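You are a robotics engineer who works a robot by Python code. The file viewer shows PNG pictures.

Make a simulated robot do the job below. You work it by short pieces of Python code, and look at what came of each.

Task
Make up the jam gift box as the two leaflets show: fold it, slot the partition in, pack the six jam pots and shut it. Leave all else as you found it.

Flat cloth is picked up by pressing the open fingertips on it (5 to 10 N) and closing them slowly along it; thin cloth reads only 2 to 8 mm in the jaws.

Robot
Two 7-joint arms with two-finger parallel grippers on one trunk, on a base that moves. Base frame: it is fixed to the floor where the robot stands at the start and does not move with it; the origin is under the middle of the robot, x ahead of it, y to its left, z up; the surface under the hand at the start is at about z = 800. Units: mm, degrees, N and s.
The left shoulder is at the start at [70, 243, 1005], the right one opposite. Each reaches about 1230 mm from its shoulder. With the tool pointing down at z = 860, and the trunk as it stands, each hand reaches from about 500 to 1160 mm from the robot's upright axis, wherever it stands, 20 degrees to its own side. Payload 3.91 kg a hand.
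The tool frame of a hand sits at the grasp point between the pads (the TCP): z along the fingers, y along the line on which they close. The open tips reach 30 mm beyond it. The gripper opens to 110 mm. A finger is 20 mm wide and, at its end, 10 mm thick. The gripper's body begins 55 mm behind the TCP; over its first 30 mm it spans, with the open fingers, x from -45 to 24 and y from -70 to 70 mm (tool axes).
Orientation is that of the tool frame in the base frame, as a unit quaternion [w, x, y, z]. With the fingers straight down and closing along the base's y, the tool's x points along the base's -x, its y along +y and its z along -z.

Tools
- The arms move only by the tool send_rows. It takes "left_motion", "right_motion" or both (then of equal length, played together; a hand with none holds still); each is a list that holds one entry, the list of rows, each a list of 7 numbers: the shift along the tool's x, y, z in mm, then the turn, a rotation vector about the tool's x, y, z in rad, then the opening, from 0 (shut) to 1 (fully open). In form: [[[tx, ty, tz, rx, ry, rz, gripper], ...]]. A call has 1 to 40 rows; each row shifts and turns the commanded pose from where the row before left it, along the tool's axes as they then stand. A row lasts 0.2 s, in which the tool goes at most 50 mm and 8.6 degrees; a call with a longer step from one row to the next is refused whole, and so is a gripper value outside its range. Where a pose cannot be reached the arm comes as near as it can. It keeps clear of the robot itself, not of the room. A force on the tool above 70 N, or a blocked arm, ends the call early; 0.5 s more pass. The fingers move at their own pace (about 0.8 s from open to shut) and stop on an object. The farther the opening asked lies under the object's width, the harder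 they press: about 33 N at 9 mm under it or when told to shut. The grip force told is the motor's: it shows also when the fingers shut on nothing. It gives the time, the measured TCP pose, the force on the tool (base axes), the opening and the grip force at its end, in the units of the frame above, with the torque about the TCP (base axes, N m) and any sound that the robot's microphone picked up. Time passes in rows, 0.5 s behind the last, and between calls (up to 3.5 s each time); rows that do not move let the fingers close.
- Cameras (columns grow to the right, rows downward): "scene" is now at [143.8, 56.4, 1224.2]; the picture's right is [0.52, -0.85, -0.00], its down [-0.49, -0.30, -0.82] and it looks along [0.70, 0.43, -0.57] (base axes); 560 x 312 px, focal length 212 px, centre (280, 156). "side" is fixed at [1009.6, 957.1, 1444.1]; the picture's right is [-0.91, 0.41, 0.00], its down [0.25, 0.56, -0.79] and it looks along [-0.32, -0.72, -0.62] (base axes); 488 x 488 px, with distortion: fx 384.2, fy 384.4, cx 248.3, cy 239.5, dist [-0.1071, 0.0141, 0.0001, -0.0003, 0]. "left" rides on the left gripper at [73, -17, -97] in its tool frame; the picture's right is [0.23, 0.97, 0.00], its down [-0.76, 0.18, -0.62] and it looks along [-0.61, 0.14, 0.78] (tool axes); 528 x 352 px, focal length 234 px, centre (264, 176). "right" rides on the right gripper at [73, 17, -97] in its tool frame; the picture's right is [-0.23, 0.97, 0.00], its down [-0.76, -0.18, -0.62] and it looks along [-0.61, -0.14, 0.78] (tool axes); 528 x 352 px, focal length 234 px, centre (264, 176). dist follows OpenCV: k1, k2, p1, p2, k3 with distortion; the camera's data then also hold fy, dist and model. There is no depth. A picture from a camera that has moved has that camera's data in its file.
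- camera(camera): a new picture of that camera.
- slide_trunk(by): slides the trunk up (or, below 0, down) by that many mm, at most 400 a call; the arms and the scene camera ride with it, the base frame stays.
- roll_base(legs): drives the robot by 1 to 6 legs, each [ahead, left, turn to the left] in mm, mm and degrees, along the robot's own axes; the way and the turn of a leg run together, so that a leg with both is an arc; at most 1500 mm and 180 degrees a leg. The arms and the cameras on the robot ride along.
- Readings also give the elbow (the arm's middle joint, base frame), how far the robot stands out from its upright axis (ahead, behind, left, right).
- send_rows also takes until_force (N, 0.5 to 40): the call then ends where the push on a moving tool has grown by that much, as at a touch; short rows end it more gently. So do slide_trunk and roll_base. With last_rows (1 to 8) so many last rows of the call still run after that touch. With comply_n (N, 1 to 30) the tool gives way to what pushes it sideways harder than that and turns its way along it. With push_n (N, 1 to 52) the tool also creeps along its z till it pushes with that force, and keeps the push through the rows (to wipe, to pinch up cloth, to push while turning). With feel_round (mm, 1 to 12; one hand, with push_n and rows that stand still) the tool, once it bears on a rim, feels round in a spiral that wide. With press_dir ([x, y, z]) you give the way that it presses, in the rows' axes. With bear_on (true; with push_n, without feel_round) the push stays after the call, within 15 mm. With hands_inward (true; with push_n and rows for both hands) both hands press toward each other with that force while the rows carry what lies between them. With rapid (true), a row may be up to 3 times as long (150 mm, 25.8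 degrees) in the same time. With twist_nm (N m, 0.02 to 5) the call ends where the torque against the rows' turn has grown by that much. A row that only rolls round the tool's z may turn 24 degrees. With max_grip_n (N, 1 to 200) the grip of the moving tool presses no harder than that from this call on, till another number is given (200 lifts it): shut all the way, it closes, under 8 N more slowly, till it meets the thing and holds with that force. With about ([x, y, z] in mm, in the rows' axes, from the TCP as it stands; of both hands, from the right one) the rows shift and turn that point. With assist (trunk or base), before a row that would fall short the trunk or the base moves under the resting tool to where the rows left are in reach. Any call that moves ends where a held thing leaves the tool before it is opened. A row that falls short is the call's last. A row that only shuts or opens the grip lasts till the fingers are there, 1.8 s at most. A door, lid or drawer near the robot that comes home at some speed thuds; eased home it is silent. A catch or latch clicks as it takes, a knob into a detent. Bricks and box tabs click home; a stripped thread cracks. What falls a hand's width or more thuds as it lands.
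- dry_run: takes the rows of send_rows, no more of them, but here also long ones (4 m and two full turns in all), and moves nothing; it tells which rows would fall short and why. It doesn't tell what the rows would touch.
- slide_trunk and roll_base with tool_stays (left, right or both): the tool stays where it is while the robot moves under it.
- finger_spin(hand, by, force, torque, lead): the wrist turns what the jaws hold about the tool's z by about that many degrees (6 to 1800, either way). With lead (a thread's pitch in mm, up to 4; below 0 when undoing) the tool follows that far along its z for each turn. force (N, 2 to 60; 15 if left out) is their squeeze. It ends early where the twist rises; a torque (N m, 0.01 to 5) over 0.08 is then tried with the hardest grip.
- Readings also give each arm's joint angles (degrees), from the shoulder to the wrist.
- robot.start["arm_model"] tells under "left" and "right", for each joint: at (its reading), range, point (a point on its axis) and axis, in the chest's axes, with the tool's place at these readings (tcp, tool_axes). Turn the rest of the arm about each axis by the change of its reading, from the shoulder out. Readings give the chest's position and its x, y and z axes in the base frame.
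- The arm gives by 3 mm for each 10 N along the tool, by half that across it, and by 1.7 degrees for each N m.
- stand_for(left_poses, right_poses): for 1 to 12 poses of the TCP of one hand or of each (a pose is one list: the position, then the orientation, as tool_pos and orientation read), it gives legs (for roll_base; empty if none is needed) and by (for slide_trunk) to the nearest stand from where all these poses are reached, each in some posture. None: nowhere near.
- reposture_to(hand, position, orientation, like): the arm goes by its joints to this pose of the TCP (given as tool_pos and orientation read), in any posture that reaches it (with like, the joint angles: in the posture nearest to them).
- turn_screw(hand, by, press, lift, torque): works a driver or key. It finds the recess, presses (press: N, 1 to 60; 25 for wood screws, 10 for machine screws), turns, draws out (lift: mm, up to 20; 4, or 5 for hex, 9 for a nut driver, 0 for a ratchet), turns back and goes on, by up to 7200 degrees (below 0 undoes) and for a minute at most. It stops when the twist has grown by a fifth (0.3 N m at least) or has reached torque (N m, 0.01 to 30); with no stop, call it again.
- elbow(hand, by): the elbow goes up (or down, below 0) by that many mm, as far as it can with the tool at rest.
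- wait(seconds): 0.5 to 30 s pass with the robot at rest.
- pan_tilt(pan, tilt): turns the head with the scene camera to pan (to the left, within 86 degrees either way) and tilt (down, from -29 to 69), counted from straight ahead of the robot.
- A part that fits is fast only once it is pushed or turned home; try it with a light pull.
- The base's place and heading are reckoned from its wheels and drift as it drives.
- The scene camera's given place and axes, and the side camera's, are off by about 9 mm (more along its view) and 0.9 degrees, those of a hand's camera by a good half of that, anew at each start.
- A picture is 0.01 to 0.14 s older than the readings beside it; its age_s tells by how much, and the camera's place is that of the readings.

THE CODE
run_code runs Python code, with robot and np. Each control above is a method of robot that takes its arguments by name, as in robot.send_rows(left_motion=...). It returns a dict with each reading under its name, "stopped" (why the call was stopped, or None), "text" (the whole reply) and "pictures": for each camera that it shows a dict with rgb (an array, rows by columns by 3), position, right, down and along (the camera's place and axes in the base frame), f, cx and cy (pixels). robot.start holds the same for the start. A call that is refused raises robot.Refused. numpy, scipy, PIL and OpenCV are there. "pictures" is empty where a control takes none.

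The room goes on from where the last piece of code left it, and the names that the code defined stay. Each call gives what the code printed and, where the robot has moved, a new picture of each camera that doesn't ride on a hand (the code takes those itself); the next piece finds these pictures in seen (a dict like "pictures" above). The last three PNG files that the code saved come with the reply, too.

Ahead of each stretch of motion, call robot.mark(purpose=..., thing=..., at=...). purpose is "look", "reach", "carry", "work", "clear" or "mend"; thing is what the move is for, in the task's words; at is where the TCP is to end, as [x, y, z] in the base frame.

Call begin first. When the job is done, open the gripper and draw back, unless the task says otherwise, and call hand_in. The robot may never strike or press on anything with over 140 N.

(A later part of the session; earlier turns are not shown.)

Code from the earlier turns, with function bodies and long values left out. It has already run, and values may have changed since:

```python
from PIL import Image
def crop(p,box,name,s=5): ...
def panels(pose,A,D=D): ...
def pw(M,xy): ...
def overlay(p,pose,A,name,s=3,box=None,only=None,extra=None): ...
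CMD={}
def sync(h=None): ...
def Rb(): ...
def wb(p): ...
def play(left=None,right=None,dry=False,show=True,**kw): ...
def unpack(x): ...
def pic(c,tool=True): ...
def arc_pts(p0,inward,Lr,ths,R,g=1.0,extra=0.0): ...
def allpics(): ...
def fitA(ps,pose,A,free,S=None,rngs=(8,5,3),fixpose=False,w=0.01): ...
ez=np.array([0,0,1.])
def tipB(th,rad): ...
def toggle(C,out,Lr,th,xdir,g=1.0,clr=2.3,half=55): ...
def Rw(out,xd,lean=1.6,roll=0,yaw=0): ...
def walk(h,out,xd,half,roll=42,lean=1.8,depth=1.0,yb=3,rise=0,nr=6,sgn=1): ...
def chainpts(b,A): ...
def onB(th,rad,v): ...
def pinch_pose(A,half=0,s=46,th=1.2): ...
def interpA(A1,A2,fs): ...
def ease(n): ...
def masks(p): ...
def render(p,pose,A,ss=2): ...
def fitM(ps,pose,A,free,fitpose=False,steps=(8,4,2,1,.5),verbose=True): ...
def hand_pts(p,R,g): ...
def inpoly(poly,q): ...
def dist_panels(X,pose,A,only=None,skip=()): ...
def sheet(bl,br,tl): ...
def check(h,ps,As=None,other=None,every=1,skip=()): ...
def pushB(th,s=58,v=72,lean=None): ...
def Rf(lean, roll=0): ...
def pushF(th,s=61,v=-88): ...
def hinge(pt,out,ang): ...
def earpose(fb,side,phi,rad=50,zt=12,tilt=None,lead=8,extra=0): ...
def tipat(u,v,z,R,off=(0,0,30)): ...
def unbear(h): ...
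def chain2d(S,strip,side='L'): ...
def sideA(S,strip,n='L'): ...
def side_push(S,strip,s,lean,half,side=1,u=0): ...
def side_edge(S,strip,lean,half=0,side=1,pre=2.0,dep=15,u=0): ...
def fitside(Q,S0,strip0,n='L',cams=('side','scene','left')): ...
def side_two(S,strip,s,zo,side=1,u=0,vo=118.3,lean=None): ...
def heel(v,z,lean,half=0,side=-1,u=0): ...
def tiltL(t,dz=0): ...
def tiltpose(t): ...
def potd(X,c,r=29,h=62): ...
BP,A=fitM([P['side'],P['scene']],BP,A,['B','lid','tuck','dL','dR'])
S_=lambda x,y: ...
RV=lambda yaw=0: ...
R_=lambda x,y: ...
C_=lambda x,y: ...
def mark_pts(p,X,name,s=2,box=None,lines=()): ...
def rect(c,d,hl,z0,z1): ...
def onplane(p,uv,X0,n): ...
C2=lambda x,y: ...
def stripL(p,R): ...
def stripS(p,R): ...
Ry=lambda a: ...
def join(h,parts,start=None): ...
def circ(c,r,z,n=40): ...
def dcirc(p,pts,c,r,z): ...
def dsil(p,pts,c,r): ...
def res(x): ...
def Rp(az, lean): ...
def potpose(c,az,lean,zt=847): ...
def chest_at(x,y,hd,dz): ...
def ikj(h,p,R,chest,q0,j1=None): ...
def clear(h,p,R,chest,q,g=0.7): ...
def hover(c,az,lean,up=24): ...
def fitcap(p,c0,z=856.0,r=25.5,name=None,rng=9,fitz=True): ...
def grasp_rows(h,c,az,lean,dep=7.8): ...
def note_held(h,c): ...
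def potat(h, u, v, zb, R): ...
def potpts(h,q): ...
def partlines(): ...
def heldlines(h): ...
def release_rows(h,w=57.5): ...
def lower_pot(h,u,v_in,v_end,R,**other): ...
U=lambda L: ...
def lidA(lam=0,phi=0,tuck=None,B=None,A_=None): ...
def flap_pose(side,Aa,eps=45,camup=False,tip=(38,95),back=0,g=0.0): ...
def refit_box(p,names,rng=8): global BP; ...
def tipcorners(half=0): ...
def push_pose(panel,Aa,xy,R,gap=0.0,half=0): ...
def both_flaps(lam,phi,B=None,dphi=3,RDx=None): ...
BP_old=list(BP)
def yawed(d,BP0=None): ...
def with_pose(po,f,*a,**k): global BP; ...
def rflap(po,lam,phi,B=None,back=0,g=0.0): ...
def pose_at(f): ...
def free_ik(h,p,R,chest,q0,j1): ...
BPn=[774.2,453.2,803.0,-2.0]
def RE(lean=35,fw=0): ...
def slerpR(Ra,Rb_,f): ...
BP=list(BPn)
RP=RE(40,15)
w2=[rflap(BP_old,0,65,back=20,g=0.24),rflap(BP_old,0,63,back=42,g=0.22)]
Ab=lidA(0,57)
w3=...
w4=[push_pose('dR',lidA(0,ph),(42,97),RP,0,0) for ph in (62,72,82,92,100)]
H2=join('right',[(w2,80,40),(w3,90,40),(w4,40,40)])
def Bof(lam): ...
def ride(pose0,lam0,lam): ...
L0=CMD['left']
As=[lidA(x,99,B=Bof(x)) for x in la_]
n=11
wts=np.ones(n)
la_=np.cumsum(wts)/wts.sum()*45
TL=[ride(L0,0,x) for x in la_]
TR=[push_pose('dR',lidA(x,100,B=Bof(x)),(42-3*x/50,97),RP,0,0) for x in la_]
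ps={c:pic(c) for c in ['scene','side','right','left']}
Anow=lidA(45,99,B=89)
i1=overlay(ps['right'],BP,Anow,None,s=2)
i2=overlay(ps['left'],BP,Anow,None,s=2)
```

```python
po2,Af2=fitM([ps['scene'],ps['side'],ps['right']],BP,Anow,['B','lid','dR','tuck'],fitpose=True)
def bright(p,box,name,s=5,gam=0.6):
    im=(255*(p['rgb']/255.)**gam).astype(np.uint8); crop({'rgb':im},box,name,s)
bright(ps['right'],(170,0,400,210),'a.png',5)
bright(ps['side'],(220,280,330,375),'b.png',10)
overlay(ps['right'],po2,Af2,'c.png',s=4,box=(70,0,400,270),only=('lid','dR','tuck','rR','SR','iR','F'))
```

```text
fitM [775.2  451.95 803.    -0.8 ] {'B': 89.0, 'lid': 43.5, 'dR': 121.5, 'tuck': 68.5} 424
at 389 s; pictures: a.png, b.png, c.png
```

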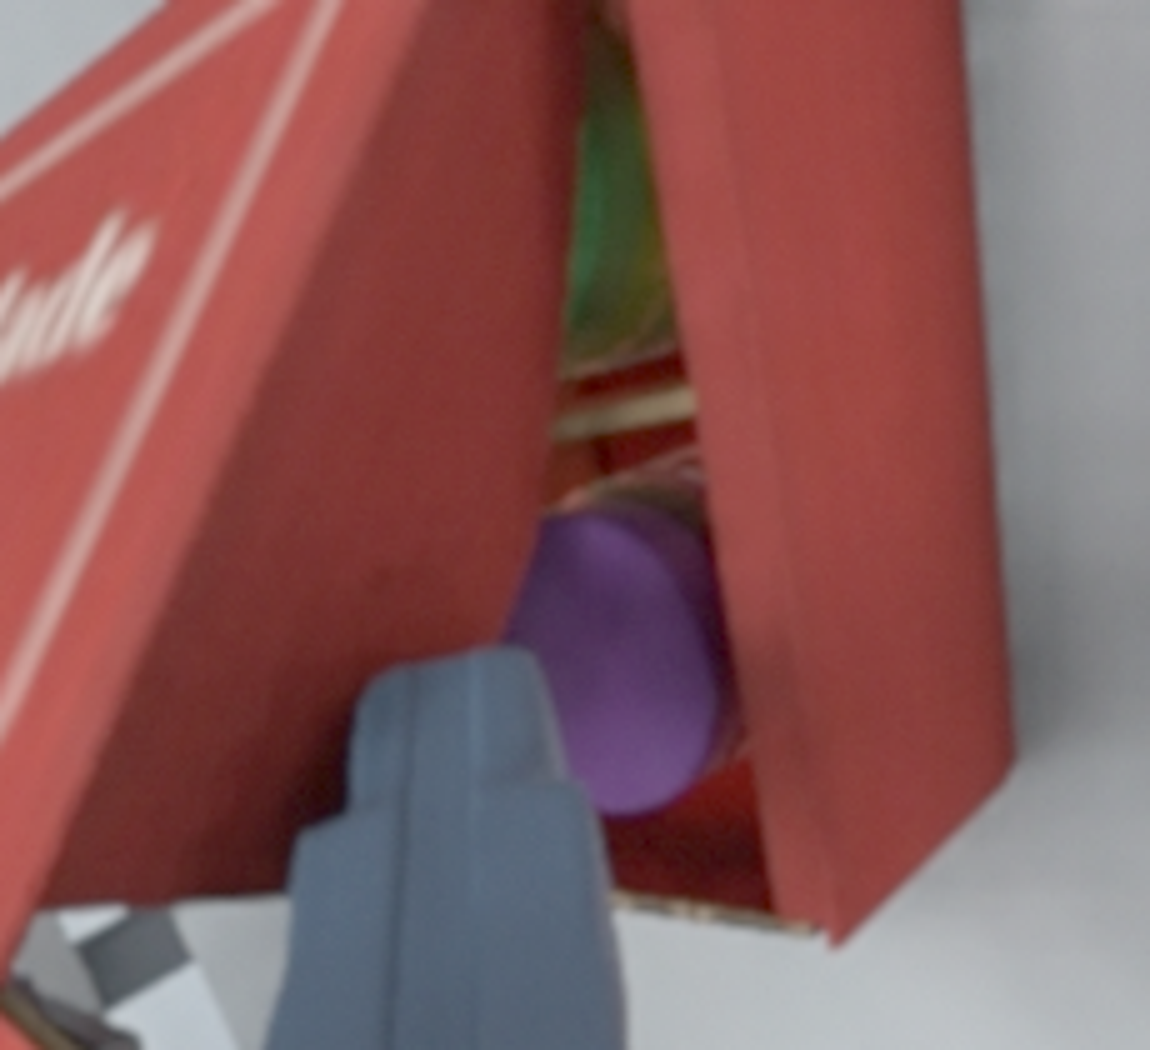

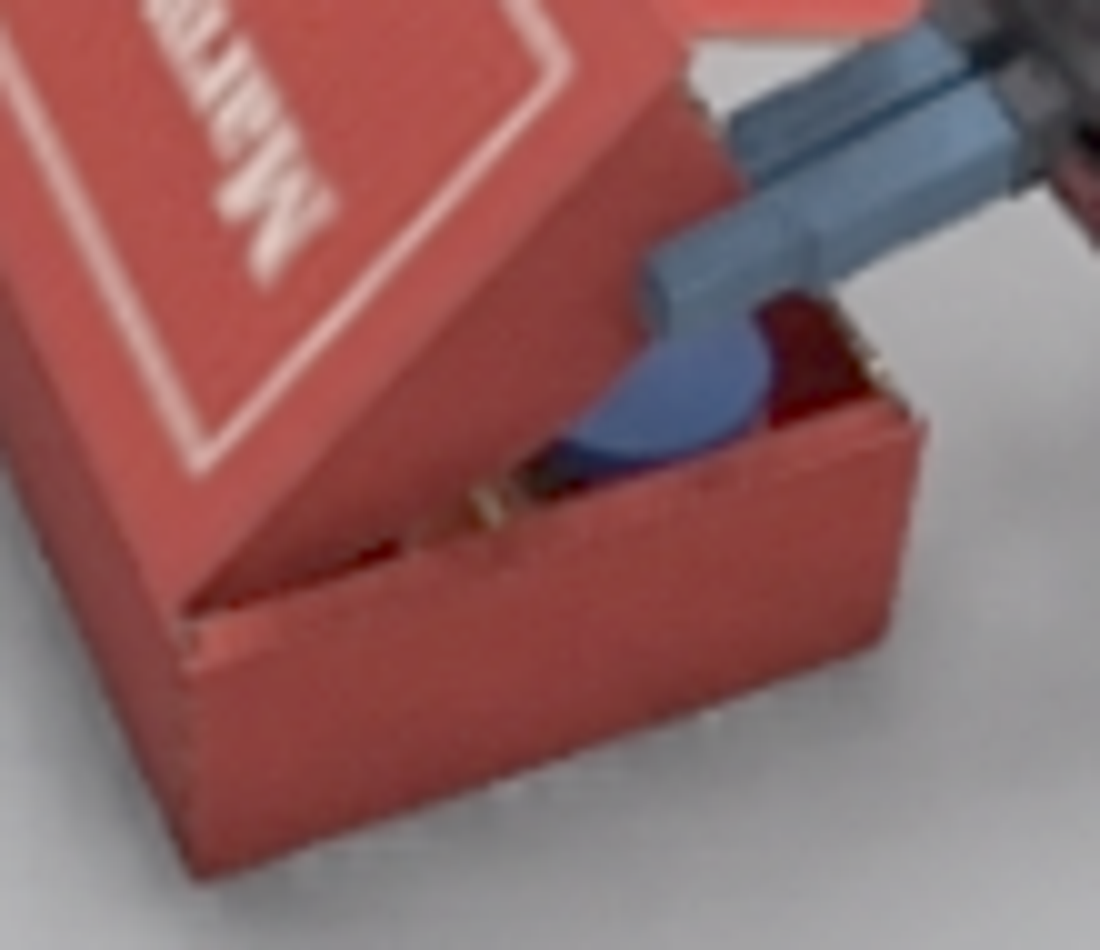

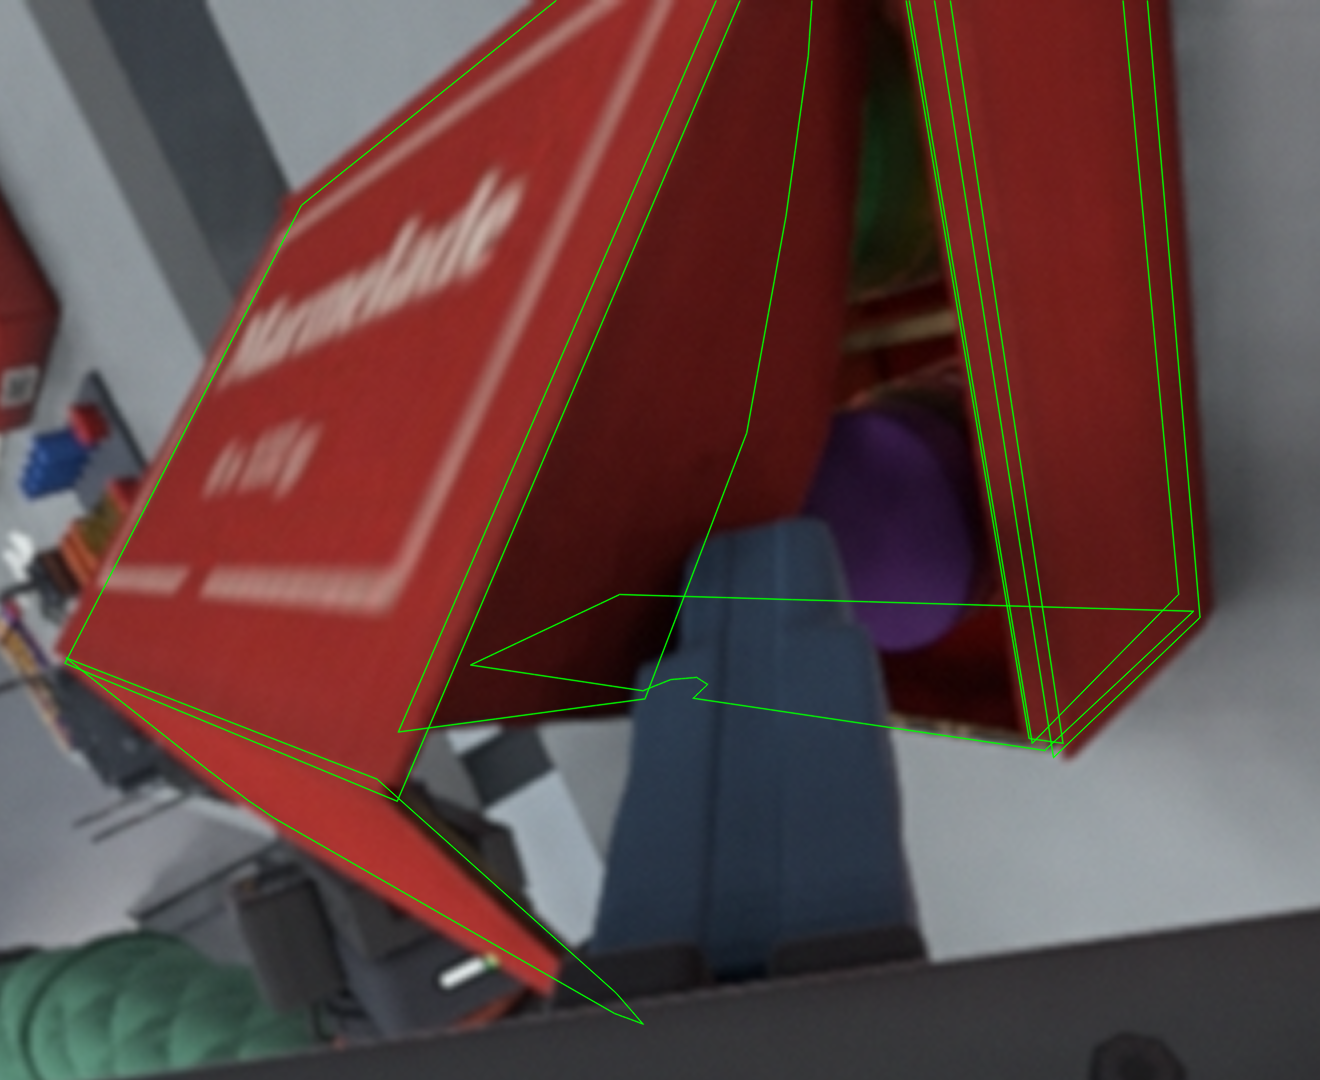

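```python
BP=[775.0,452.3,803.0,-1.3]; ub=Rb()[:,0].copy(); vb=Rb()[:,1].copy()
RLd=RE(28,-8)
def LA(lam,tuck=70): return lidA(lam,91,tuck=tuck,B=89)
def lidpush(lam,gap=0,v=-10,y=110,R=None): return push_pose('lid',LA(lam),(y,v),RLd if R is None else R,gap,0)
print(np.round(wb(lidpush(45)[0])),np.round(wb(lidpush(45,v=10)[0])))
def tuckpush(lam,tau,gap=0,v=5,s=45,R=None): return push_pose('tuck',LA(lam,tau),(s,v),RTk if R is None else R,gap,0)
for lean in (25,40):
    RTk=Rf(lean,8)
    seq=[(60,70),(60,90),(60,105),(66,105),(72,105)]
    Ls=[tuckpush(*x) for x in seq]; Rs=[lidpush(x[0]) for x in seq]; As=[LA(*x) for x in seq]
    check('left',Ls,As=As,other=Rs,skip=('tuck',))
    for x,Aa in zip(seq,As):
        M=panels(BP,Aa)['tuck'][0]; print(x,'tip outer',np.round(wb(pw(M,[[62.2,0,-3]])[0]),1),'contact',np.round(wb(pw(M,[[45,0,-3]])[0]),1))
Rs=[lidpush(x) for x in (45,60,72,85,93)]
check('right',Rs,As=[LA(x,t) for x,t in ((45,70),(60,70),(72,105),(85,95),(93,90))],skip=('lid',))
```

```text
[ 14. -24. 182.] [ 14.  -4. 182.]
0 [-98   9 150] fing (33, 'lid') body (73, 'tuck') cam (125, 'tuck') arm (164, 'tuck') hands 50 leaf 358 zmin 120 q [57, 37, -84, 128, 36, -85, 88] 
1 [-90   9 140] fing (31, 'lid') body (61, 'tuck') cam (132, 'tuck') arm (152, 'tuck') hands 47 leaf 351 zmin 110 q [56, 37, -84, 126, 36, -84, 87] 
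2 [-82   9 134] fing (25, 'lid') body (51, 'tuck') cam (127, 'tuck') arm (142, 'tuck') hands 41 leaf 344 zmin 104 q [56, 37, -84, 125, 35, -83, 86] 
3 [-86   9 118] fing (20, 'F') body (47, 'tuck') cam (123, 'tuck') arm (138, 'tuck') hands 40 leaf 343 zmin 88 q [55, 37, -85, 124, 34, -82, 87] 
4 [-88   9 103] fing (7, 'F') body (43, 'tuck') cam (119, 'tuck') arm (135, 'tuck') hands 38 leaf 340 zmin 73 q [54, 37, -85, 124, 33, -81, 87] 
(60, 70) tip outer [-97.1  -0.  110.5] contact [-83.4  -0.  120.9]
(60, 90) tip outer [-81.7  -0.   95.4] contact [-72.3  -0.  109.8]
(60, 105) tip outer [-67.2  -0.   88.1] contact [-61.9  -0.  104.4]
(66, 105) tip outer [-68.6  -0.   73. ] contact [-65.   -0.   89.8]
(72, 105) tip outer [-68.4   0.   57.9] contact [-66.6   0.   75. ]
0 [-103    8  145] fing (33, 'lid') body (77, 'tuck') cam (121, 'tuck') arm (168, 'tuck') hands 55 leaf 366 zmin 117 q [56, 37, -89, 130, 16, -85, 94] 
1 [-95   8 134] fing (32, 'lid') body (72, 'tuck') cam (129, 'tuck') arm (162, 'tuck') hands 49 leaf 360 zmin 106 q [56, 37, -90, 129, 16, -84, 94] 
2 [-87   8 129] fing (30, 'lid') body (63, 'tuck') cam (133, 'tuck') arm (152, 'tuck') hands 44 leaf 353 zmin 101 q [56, 37, -90, 128, 16, -83, 94] 
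3 [-91   8 114] fing (16, 'F') body (59, 'tuck') cam (132, 'tuck') arm (148, 'tuck') hands 44 leaf 352 zmin 86 q [55, 37, -90, 127, 14, -82, 94] 
4 [-93   8  98] fing (5, 'F') body (55, 'tuck') cam (129, 'F') arm (144, 'tuck') hands 44 leaf 349 zmin 70 q [54, 37, -91, 126, 13, -81, 95] 
(60, 70) tip outer [-97.1  -0.  110.5] contact [-83.4  -0.  120.9]
(60, 90) tip outer [-81.7  -0.   95.4] contact [-72.3  -0.  109.8]
(60, 105) tip outer [-67.2  -0.   88.1] contact [-61.9  -0.  104.4]
(66, 105) tip outer [-68.6  -0.   73. ] contact [-65.   -0.   89.8]
(72, 105) tip outer [-68.4   0.   57.9] contact [-66.6   0.   75. ]
0 [ 14 -24 182] fing (23, 'tuck') body (31, 'lid') cam (115, 'lid') arm (123, 'lid') hands 94 leaf 188 zmin 152 q [52, 35, -62, 106, -99, 80, 61] 
1 [ -8 -24 161] fing (24, 'tuck') body (39, 'lid') cam (112, 'lid') arm (132, 'lid') hands 74 leaf 195 zmin 131 q [50, 35, -63, 107, -101, 79, 61] 
2 [-20 -24 139] fing (24, 'tuck') body (43, 'lid') cam (104, 'lid') arm (138, 'lid') hands 64 leaf 197 zmin 110 q [48, 36, -64, 108, -102, 77, 61] 
3 [-28 -24 114] fing (25, 'tuck') body (46, 'lid') cam (91, 'lid') arm (145, 'lid') hands 59 leaf 195 zmin 84 q [46, 36, -65, 108, -104, 76, 61] 
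4 [-30 -24  99] fing (24, 'tuck') body (43, 'rR') cam (77, 'lid') arm (144, 'rR') hands 54 leaf 192 zmin 70 q [46, 36, -65, 107, -104, 75, 60]
at 389 s; pictures: none, as the robot has not moved
```

```python
RTk=Rf(30,8)
p0,R0_,_=CMD['right']
wA=[(p0-vb*14+ez*1,R0_,0),(p0-vb*30+ez*12+ub*4,R0_,0)]
H3=join('right',[(wA,45,40)])
robot.mark(purpose='clear',thing='right lid flap',at=[float(x) for x in H3[-1][0]])
r=play(right=H3)
ps={c:pic(c) for c in ['scene','side','right']}
bright(ps['right'],(70,0,400,270),'a.png',4,0.7)
overlay(ps['right'],BP,LA(44.5),'c.png',s=4,box=(70,0,400,270),only=('lid','dR','tuck','rR','SR','iR','F'))
```

```text
t=390.9 stop=None
 l: p=[729.0, 546.9, 920.9] F=[-0.9, 3.1, 3.8] M=[0.06, -0.23, 0.19] o=2.4 g=17.1 q=[50, 41, -98, 122, -36, -90, 107]
 r: p=[743.6, 302.7, 949.4] F=[-0.6, -0.4, -0.3] M=[0.0, -0.01, -0.03] o=0.1 g=20.5 q=[36, 54, -56, 121, -115, 52, 63]
  > right joints allow a turn about the tool's z of: [150.0, -310.0]
   right err [-2.8  3.  -0.4] 0.2 box [ -28.  -150.3  146.4]
at 391 s; pictures: scene, side, a.png, c.png
```

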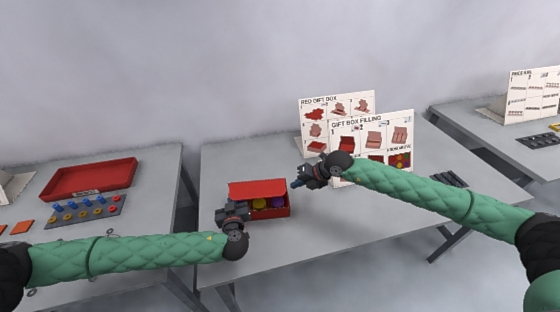

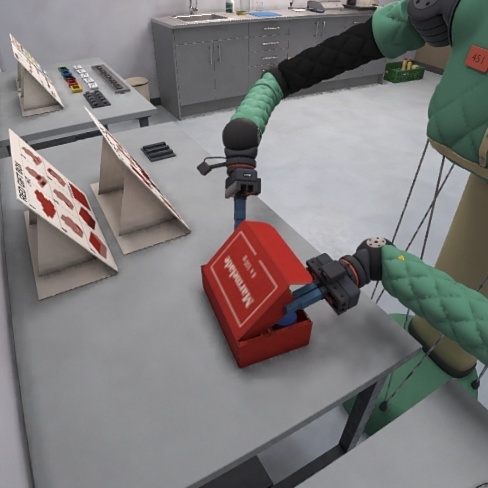

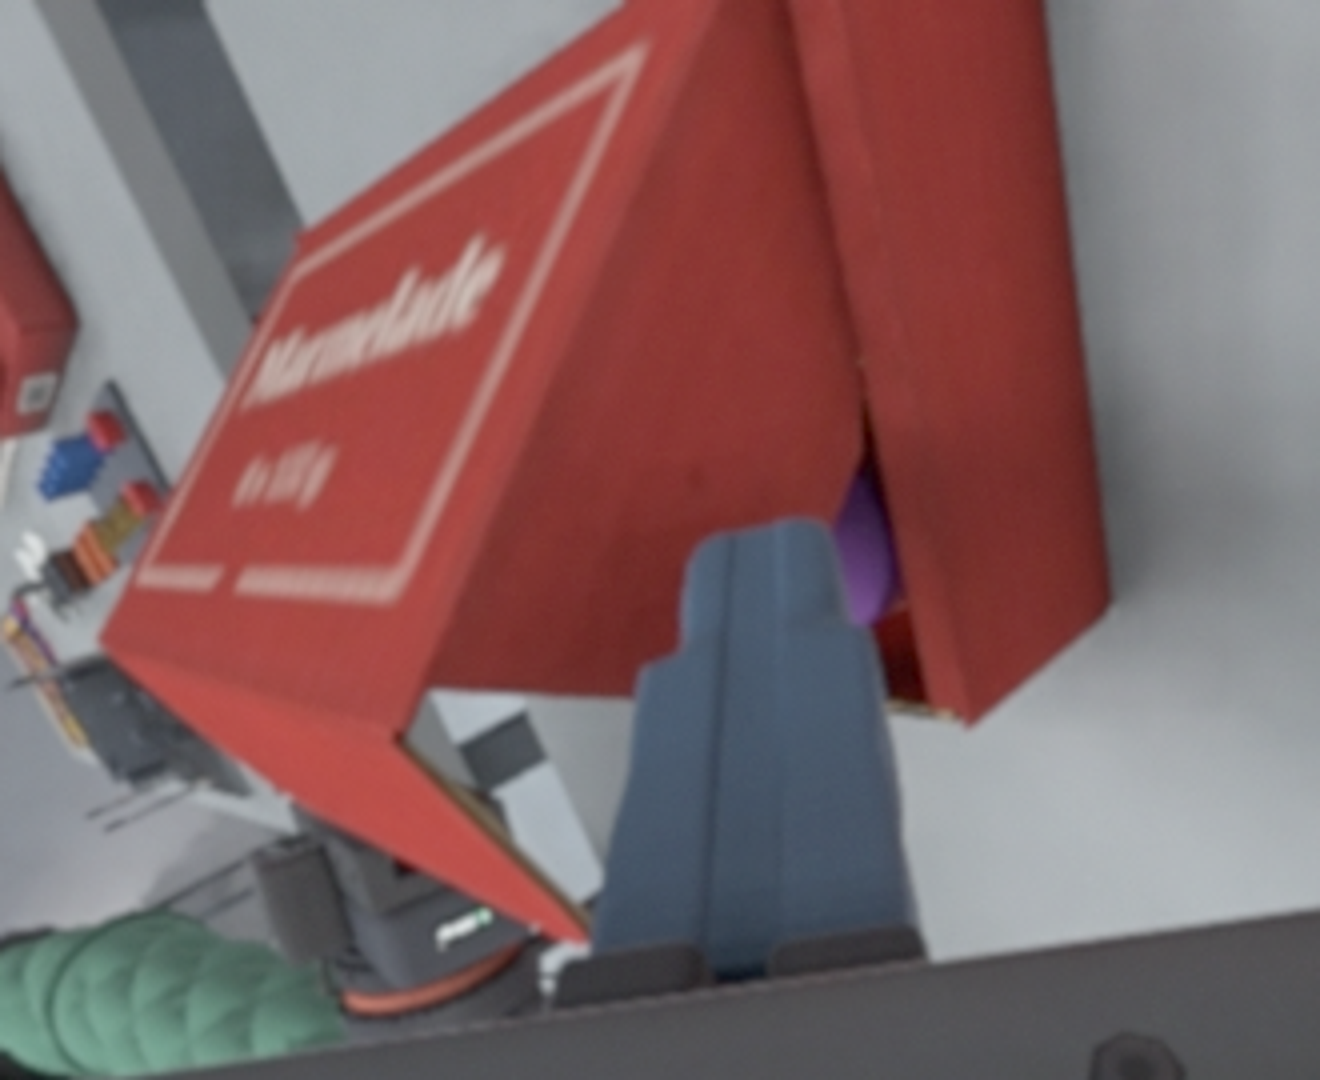

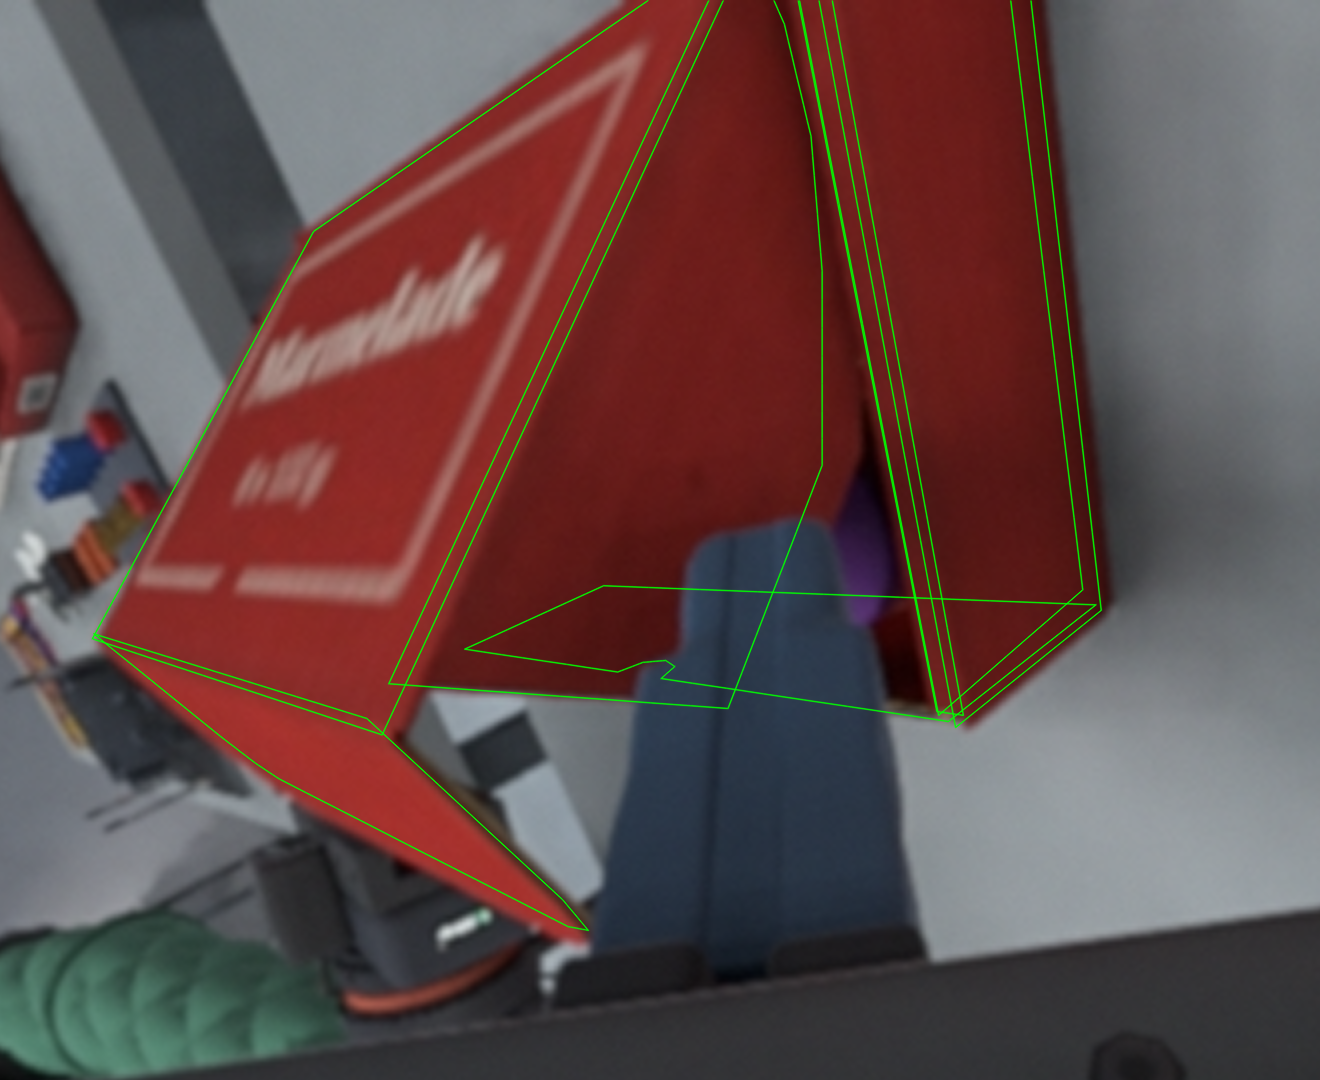

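```python
sync('right'); CMD['right']=(CMD['right'][0],CMD['right'][1],0.0)
def tp(u,v,z,R): return (tipat(u,v,z,R),R,0.0)
wB=[tp(2,-130,165,slerpR(RP,RLd,0.35)),tp(20,-85,180,slerpR(RP,RLd,0.7)),lidpush(45,14,v=-22)]
wC=[lidpush(45,3),lidpush(46.5,0)]
H4=join('right',[(wB,130,40),(wC,30,30)])
check('right',H4,As=LA(44.5),every=1)
robot.mark(purpose='reach',thing='lid',at=[float(x) for x in H4[-1][0]])
r=play(right=H4)
ps={c:pic(c) for c in ['scene','side','right']}
overlay(ps['side'],BP,LA(46),'b.png',s=5,box=(170,170,370,380))
```

```text
0 [ -21 -150  159] fing (17, 'dR') body (70, 'lid') cam (118, 'lid') arm (158, 'lid') hands 159 leaf 121 zmin 131 q [38, 53, -56, 120, -111, 55, 61] 
1 [  -8 -149  181] fing (16, 'dR') body (82, 'lid') cam (135, 'lid') arm (168, 'lid') hands 164 leaf 118 zmin 153 q [42, 52, -56, 118, -106, 61, 59] 
2 [   3 -144  194] fing (16, 'dR') body (89, 'lid') cam (147, 'lid') arm (174, 'lid') hands 166 leaf 115 zmin 165 q [45, 50, -57, 116, -102, 66, 58] 
3 [  15 -121  203] fing (18, 'lid') body (85, 'lid') cam (149, 'lid') arm (170, 'lid') hands 156 leaf 123 zmin 174 q [48, 46, -58, 113, -100, 71, 58] 
4 [ 21 -96 205] fing (21, 'lid') body (77, 'lid') cam (145, 'lid') arm (163, 'lid') hands 142 leaf 141 zmin 177 q [50, 43, -59, 110, -99, 75, 59] 
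5 [ 23 -68 201] fing (18, 'lid') body (63, 'lid') cam (135, 'lid') arm (152, 'lid') hands 124 leaf 166 zmin 172 q [52, 40, -61, 108, -98, 77, 59] 
6 [ 24 -43 194] fing (14, 'lid') body (50, 'lid') cam (129, 'lid') arm (140, 'lid') hands 111 leaf 181 zmin 165 q [53, 37, -62, 106, -98, 79, 60] 
7 [ 24 -33 190] fing (11, 'lid') body (45, 'lid') cam (127, 'lid') arm (134, 'lid') hands 106 leaf 181 zmin 160 q [53, 35, -63, 105, -98, 80, 60] 
8 [ 21 -27 188] fing (7, 'lid') body (39, 'lid') cam (124, 'lid') arm (130, 'lid') hands 102 leaf 184 zmin 158 q [53, 35, -63, 105, -98, 80, 60] 
9 [ 17 -24 185] fing (3, 'lid') body (35, 'lid') cam (119, 'lid') arm (126, 'lid') hands 98 leaf 186 zmin 156 q [53, 35, -63, 105, -98, 80, 61] 
10 [ 14 -24 182] fing (0, 'lid') body (30, 'lid') cam (114, 'lid') arm (122, 'lid') hands 93 leaf 188 zmin 152 q [52, 35, -63, 106, -99, 79, 61] 
11 [ 11 -24 180] fing (0, 'lid') body (27, 'lid') cam (111, 'lid') arm (120, 'lid') hands 91 leaf 189 zmin 151 q [52, 35, -63, 106, -99, 79, 61] 
t=393.8 stop=None
 l: p=[728.6, 547.9, 920.2] F=[-1.9, 0.6, 1.4] M=[0.14, -0.23, 0.07] o=2.4 g=17.7 q=[50, 41, -98, 123, -36, -90, 107]
 r: p=[787.2, 429.3, 982.4] F=[2.1, 2.1, 2.9] M=[0.12, -0.05, -0.06] o=0.1 g=19.9 q=[53, 36, -64, 107, -99, 78, 62]
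  > right joints allow a turn about the tool's z of: [110.0, -230.0]
   right err [ 1.4  1.2 -0.8] 0.6 box [ 12.7 -22.7 179.4]
at 394 s; pictures: scene, side, b.png
```

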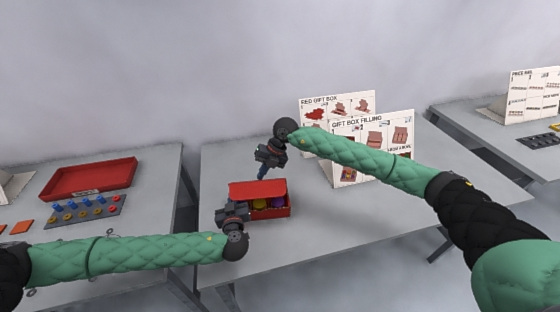

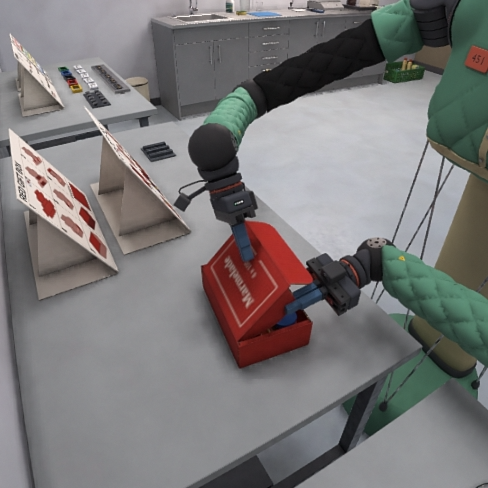

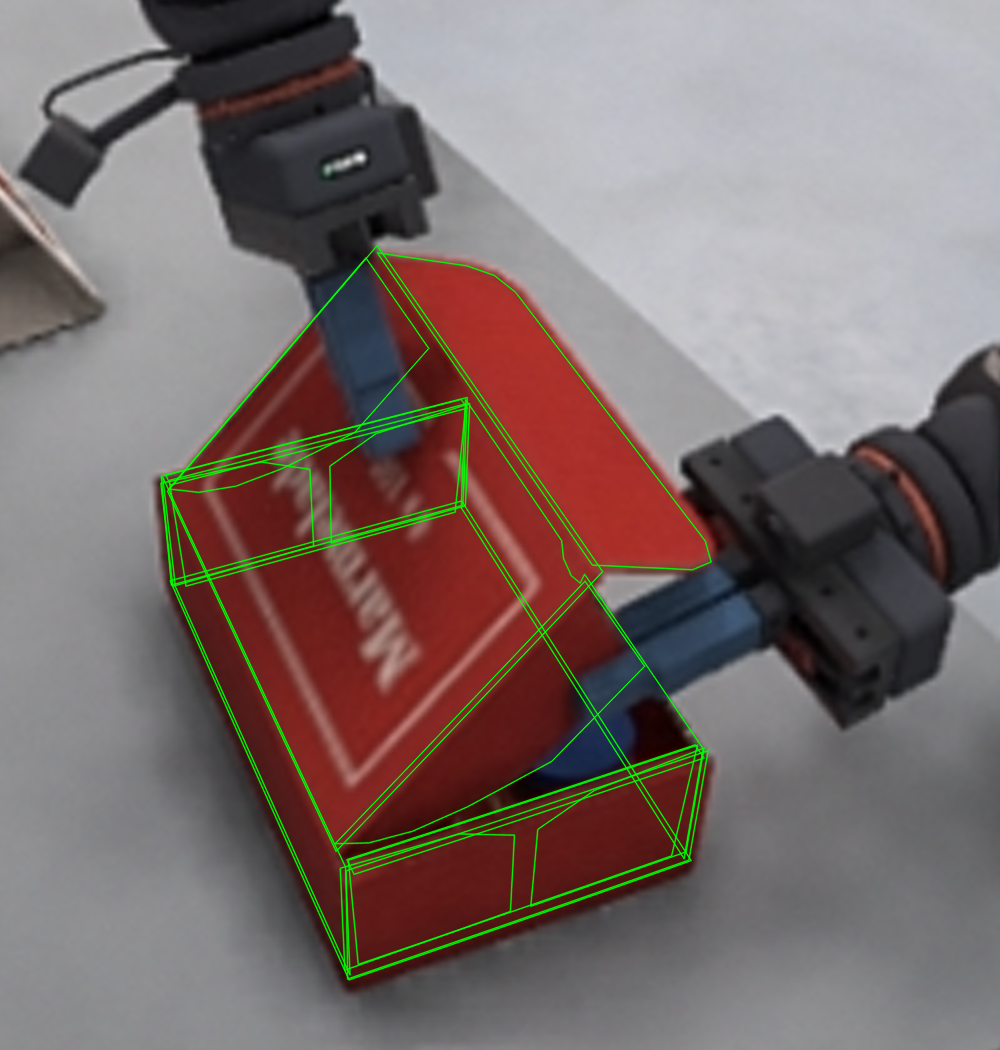

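```python
pL,RL_,_=CMD['left']
op=[(pL,RL_,0.22)]
wD=[(pL-RL_[:,2]*22+vb*3,RL_,0.22),(pL-RL_[:,2]*48+vb*5,RL_,0.2)]
wE=[tp(-108,88,120,slerpR(RL_,RTk,0.3)),tp(-120,40,130,slerpR(RL_,RTk,0.75)),tuckpush(60,69,9)]
H5=op+join('left',[(wD,90,40),(wE,130,36)],start=op[0])
n=len(H5); k0=6
lam_=[46.5]*k0+list(46.5+(60-46.5)*(0.5-0.5*np.cos(np.pi*np.arange(1,n-k0+1)/(n-k0))))
H5r=[lidpush(x) for x in lam_]
check('left',H5,As=[LA(x,69) for x in lam_],other=H5r)
r=play(left=H5,right=H5r,dry=True)
```

```text
0 [-47  94 115] fing (1, 'dL') body (9, 'tuck') cam (60, 'F') arm (100, 'tuck') hands 84 leaf 390 zmin 26 q [50, 41, -98, 122, -36, -89, 108] 
1 [-55  95 116] fing (2, 'dL') body (17, 'tuck') cam (68, 'F') arm (108, 'tuck') hands 87 leaf 394 zmin 27 q [50, 41, -98, 123, -36, -90, 108] 
2 [-71  95 119] fing (4, 'dL') body (33, 'tuck') cam (85, 'F') arm (124, 'tuck') hands 93 leaf 402 zmin 30 q [49, 42, -99, 124, -37, -91, 107] 
3 [-88  95 121] fing (11, 'dL') body (49, 'tuck') cam (101, 'F') arm (140, 'tuck') hands 100 leaf 410 zmin 32 q [49, 42, -99, 126, -38, -93, 107] 
4 [-106   94  124] fing (16, 'tuck') body (67, 'tuck') cam (124, 'F') arm (157, 'tuck') hands 111 leaf 421 zmin 42 q [49, 43, -99, 129, -35, -93, 106] 
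5 [-126   91  128] fing (22, 'tuck') body (86, 'tuck') cam (147, 'tuck') arm (175, 'tuck') hands 126 leaf 434 zmin 58 q [49, 44, -99, 132, -29, -92, 104] 
6 [-136   86  133] fing (26, 'tuck') body (94, 'tuck') cam (154, 'tuck') arm (182, 'tuck') hands 131 leaf 441 zmin 76 q [50, 44, -98, 135, -21, -91, 102] 
7 [-138   77  139] fing (23, 'tuck') body (97, 'tuck') cam (154, 'tuck') arm (182, 'tuck') hands 125 leaf 440 zmin 95 q [51, 44, -96, 136, -12, -90, 100] 
8 [-140   64  145] fing (20, 'tuck') body (100, 'tuck') cam (153, 'tuck') arm (185, 'tuck') hands 115 leaf 433 zmin 116 q [52, 43, -94, 137, -3, -90, 98] 
9 [-141   49  150] fing (21, 'tuck') body (103, 'tuck') cam (155, 'tuck') arm (188, 'tuck') hands 105 leaf 420 zmin 124 q [54, 42, -92, 136, 6, -89, 97] 
10 [-137   34  153] fing (22, 'tuck') body (103, 'tuck') cam (153, 'tuck') arm (190, 'tuck') hands 94 leaf 405 zmin 125 q [55, 40, -90, 135, 15, -89, 95] 
11 [-117   17  155] fing (15, 'tuck') body (92, 'tuck') cam (139, 'tuck') arm (183, 'tuck') hands 72 leaf 382 zmin 126 q [56, 38, -87, 132, 25, -87, 92] 
12 [-105    9  156] fing (9, 'tuck') body (84, 'tuck') cam (132, 'tuck') arm (176, 'tuck') hands 60 leaf 367 zmin 126 q [57, 37, -86, 130, 30, -86, 91] 
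every row is in reach
at 394 s; pictures: scene, side
```

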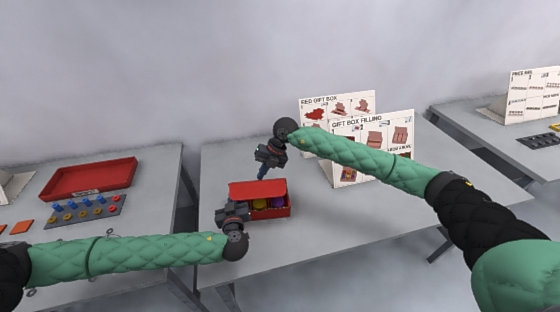

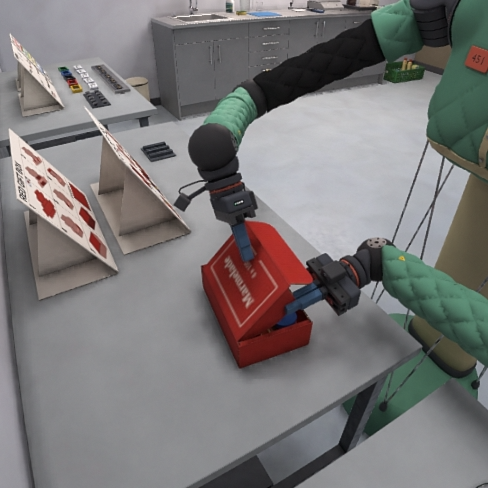

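```python
robot.mark(purpose='reach',thing='tuck flap of the lid',at=[float(x) for x in H5[-1][0]])
r=play(left=op+H5,right=[H5r[0]]+H5r)
ps={c:pic(c) for c in ['scene','side','right','left']}
Anow=LA(60,69)
po2,Af2=fitM([ps['scene'],ps['side'],ps['right'],ps['left']],BP,Anow,['lid','tuck'],fitpose=True)
overlay(ps['scene'],BP,Anow,'a.png',s=5,box=(190,140,330,250))
overlay(ps['side'],BP,Anow,'b.png',s=5,box=(170,190,370,390))
i1=overlay(ps['right'],BP,Anow,None,s=2); i2=overlay(ps['left'],BP,Anow,None,s=2,only=('F','tuck','lid','rL','rR'))
Image.fromarray(np.concatenate([i1,i2])).save('c.png')
```

```text
t=397.8 stop=None
 l: p=[670.7, 463.5, 960.6] F=[-0.1, -0.5, -0.6] M=[-0.01, -0.01, 0.0] o=0.0 g=24.8 q=[57, 37, -86, 131, 29, -88, 91]
 r: p=[768.0, 429.7, 963.4] F=[2.4, 1.4, 0.6] M=[0.04, -0.02, -0.04] o=0.1 g=20.4 q=[51, 36, -64, 109, -101, 77, 63]
  > left joints allow a turn about the tool's z of: [320.0, -150.0]
  > right joints allow a turn about the tool's z of: [110.0, -230.0]
   left err [0.7 0.2 1.6] 0.5 box [-104.5    8.8  157.6]
   right err [ 1.4  1.2 -0.2] 0.6 box [ -6.5 -22.8 160.4]
fitM [775.5  452.05 803.    -0.6 ] {'lid': 58.0, 'tuck': 68.0} 972
at 398 s; pictures: scene, side, a.png, b.png, c.png
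```

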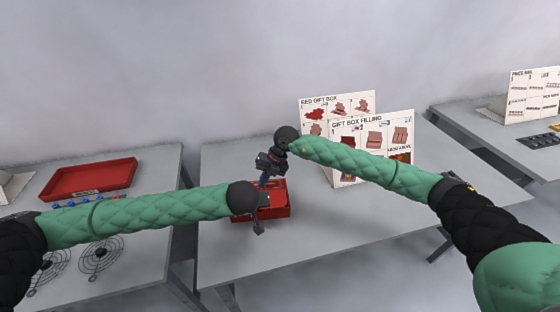

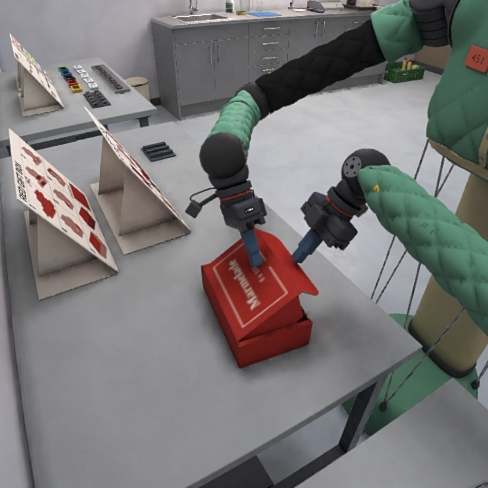

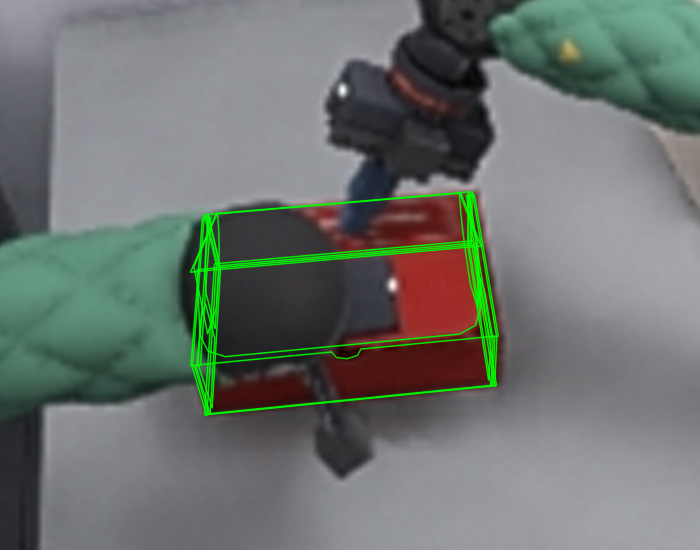

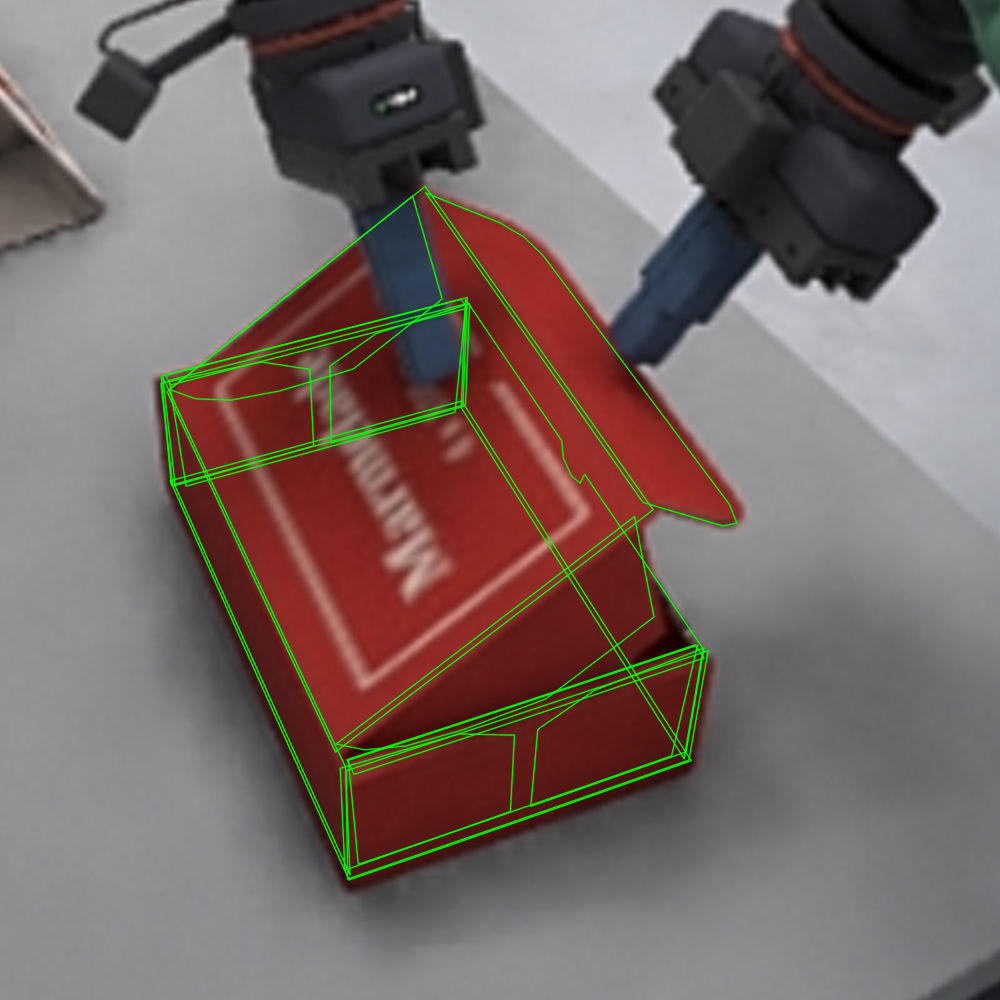

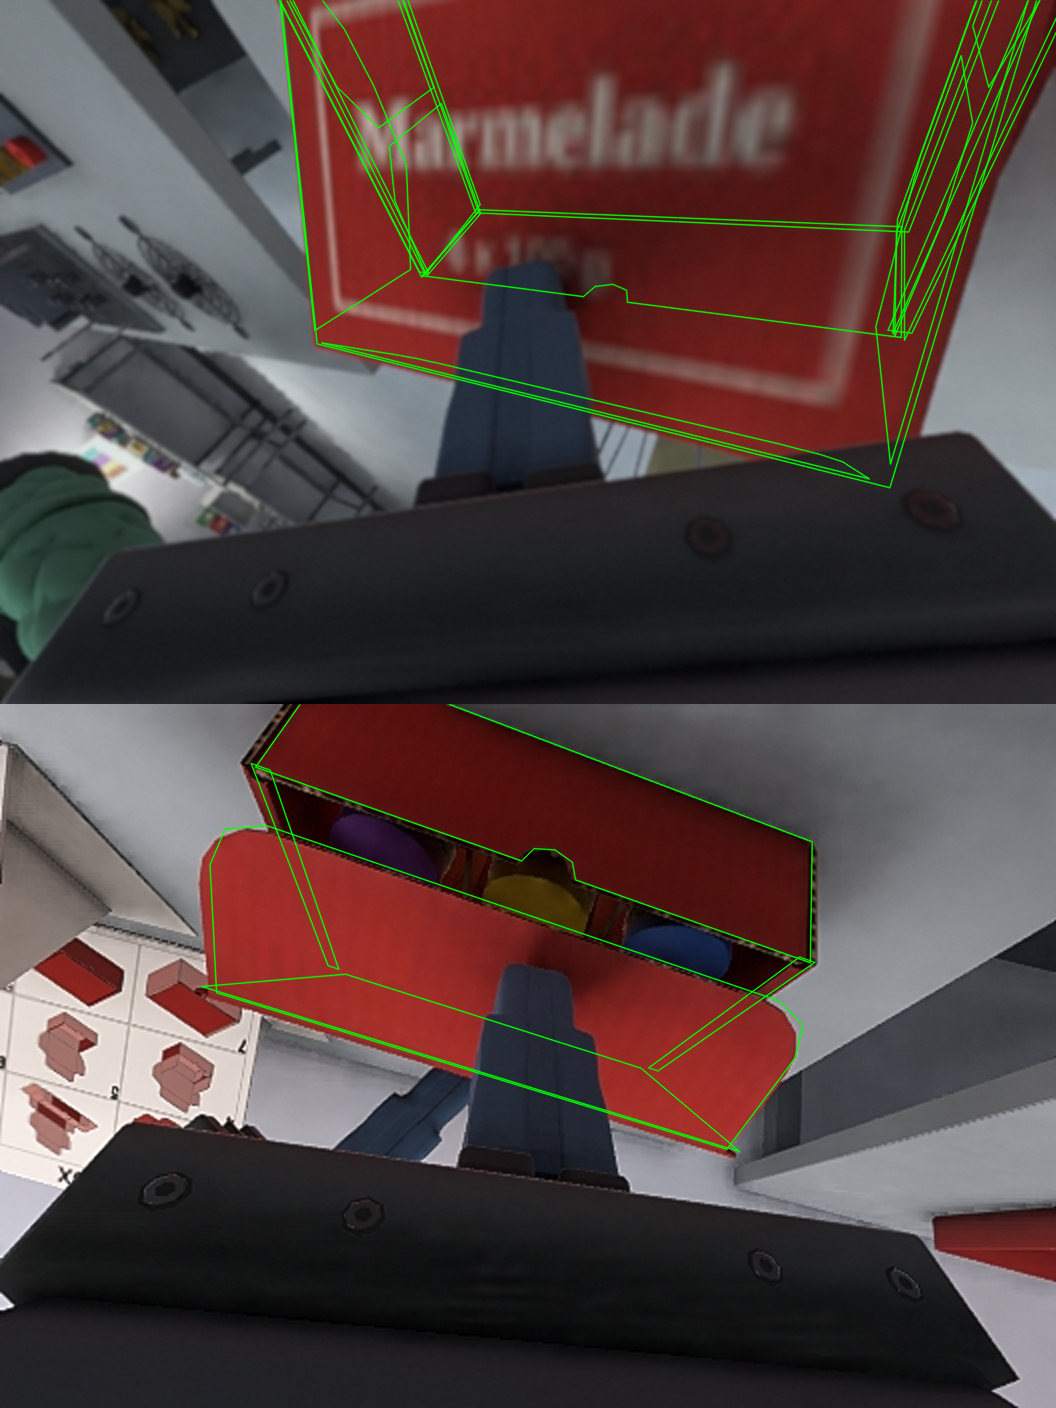

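```python
seq=[(60,70),(60.3,76),(60.8,83),(61.4,90),(62,96),(62.5,101),(62.8,104),(63,105)]
Ls=[tuckpush(60,69,4)]+[tuckpush(*x) for x in seq]; Rs=[lidpush(60)]+[lidpush(x[0]) for x in seq]
robot.mark(purpose='work',thing='tuck flap of the lid',at=[float(x) for x in Ls[-1][0]])
r=play(left=Ls,right=Rs)
ps={c:pic(c) for c in ['scene','side','right','left']}
Anow=LA(63,105)
overlay(ps['side'],BP,Anow,'b.png',s=5,box=(170,190,370,390),only=('F','tuck','lid','rL','rR','SL','B'))
overlay(ps['left'],BP,Anow,'a.png',s=3,box=(80,0,450,260),only=('F','tuck','lid','rL','rR'))
bright(ps['left'],(80,0,450,260),'c.png',3,0.7)
```

```text
t=399.9 stop=None
 l: p=[688.4, 463.3, 929.8] F=[-4.3, 1.0, 2.1] M=[0.04, -0.01, 0.02] o=0.0 g=26.0 q=[56, 37, -87, 127, 28, -84, 90]
 r: p=[764.5, 429.5, 957.7] F=[-0.2, 0.0, -0.2] M=[0.01, -0.01, 0.03] o=0.1 g=19.9 q=[50, 36, -65, 109, -101, 77, 62]
  > left joints allow a turn about the tool's z of: [310.0, -150.0]
  > right joints allow a turn about the tool's z of: [110.0, -230.0]
   left err [-1.1  0.4  2. ] 0.5 box [-86.8   9.  126.8]
   right err [ 1.5  0.9 -0.9] 0.4 box [-10.  -23.  154.7]
at 400 s; pictures: scene, side, b.png, a.png, c.png
```

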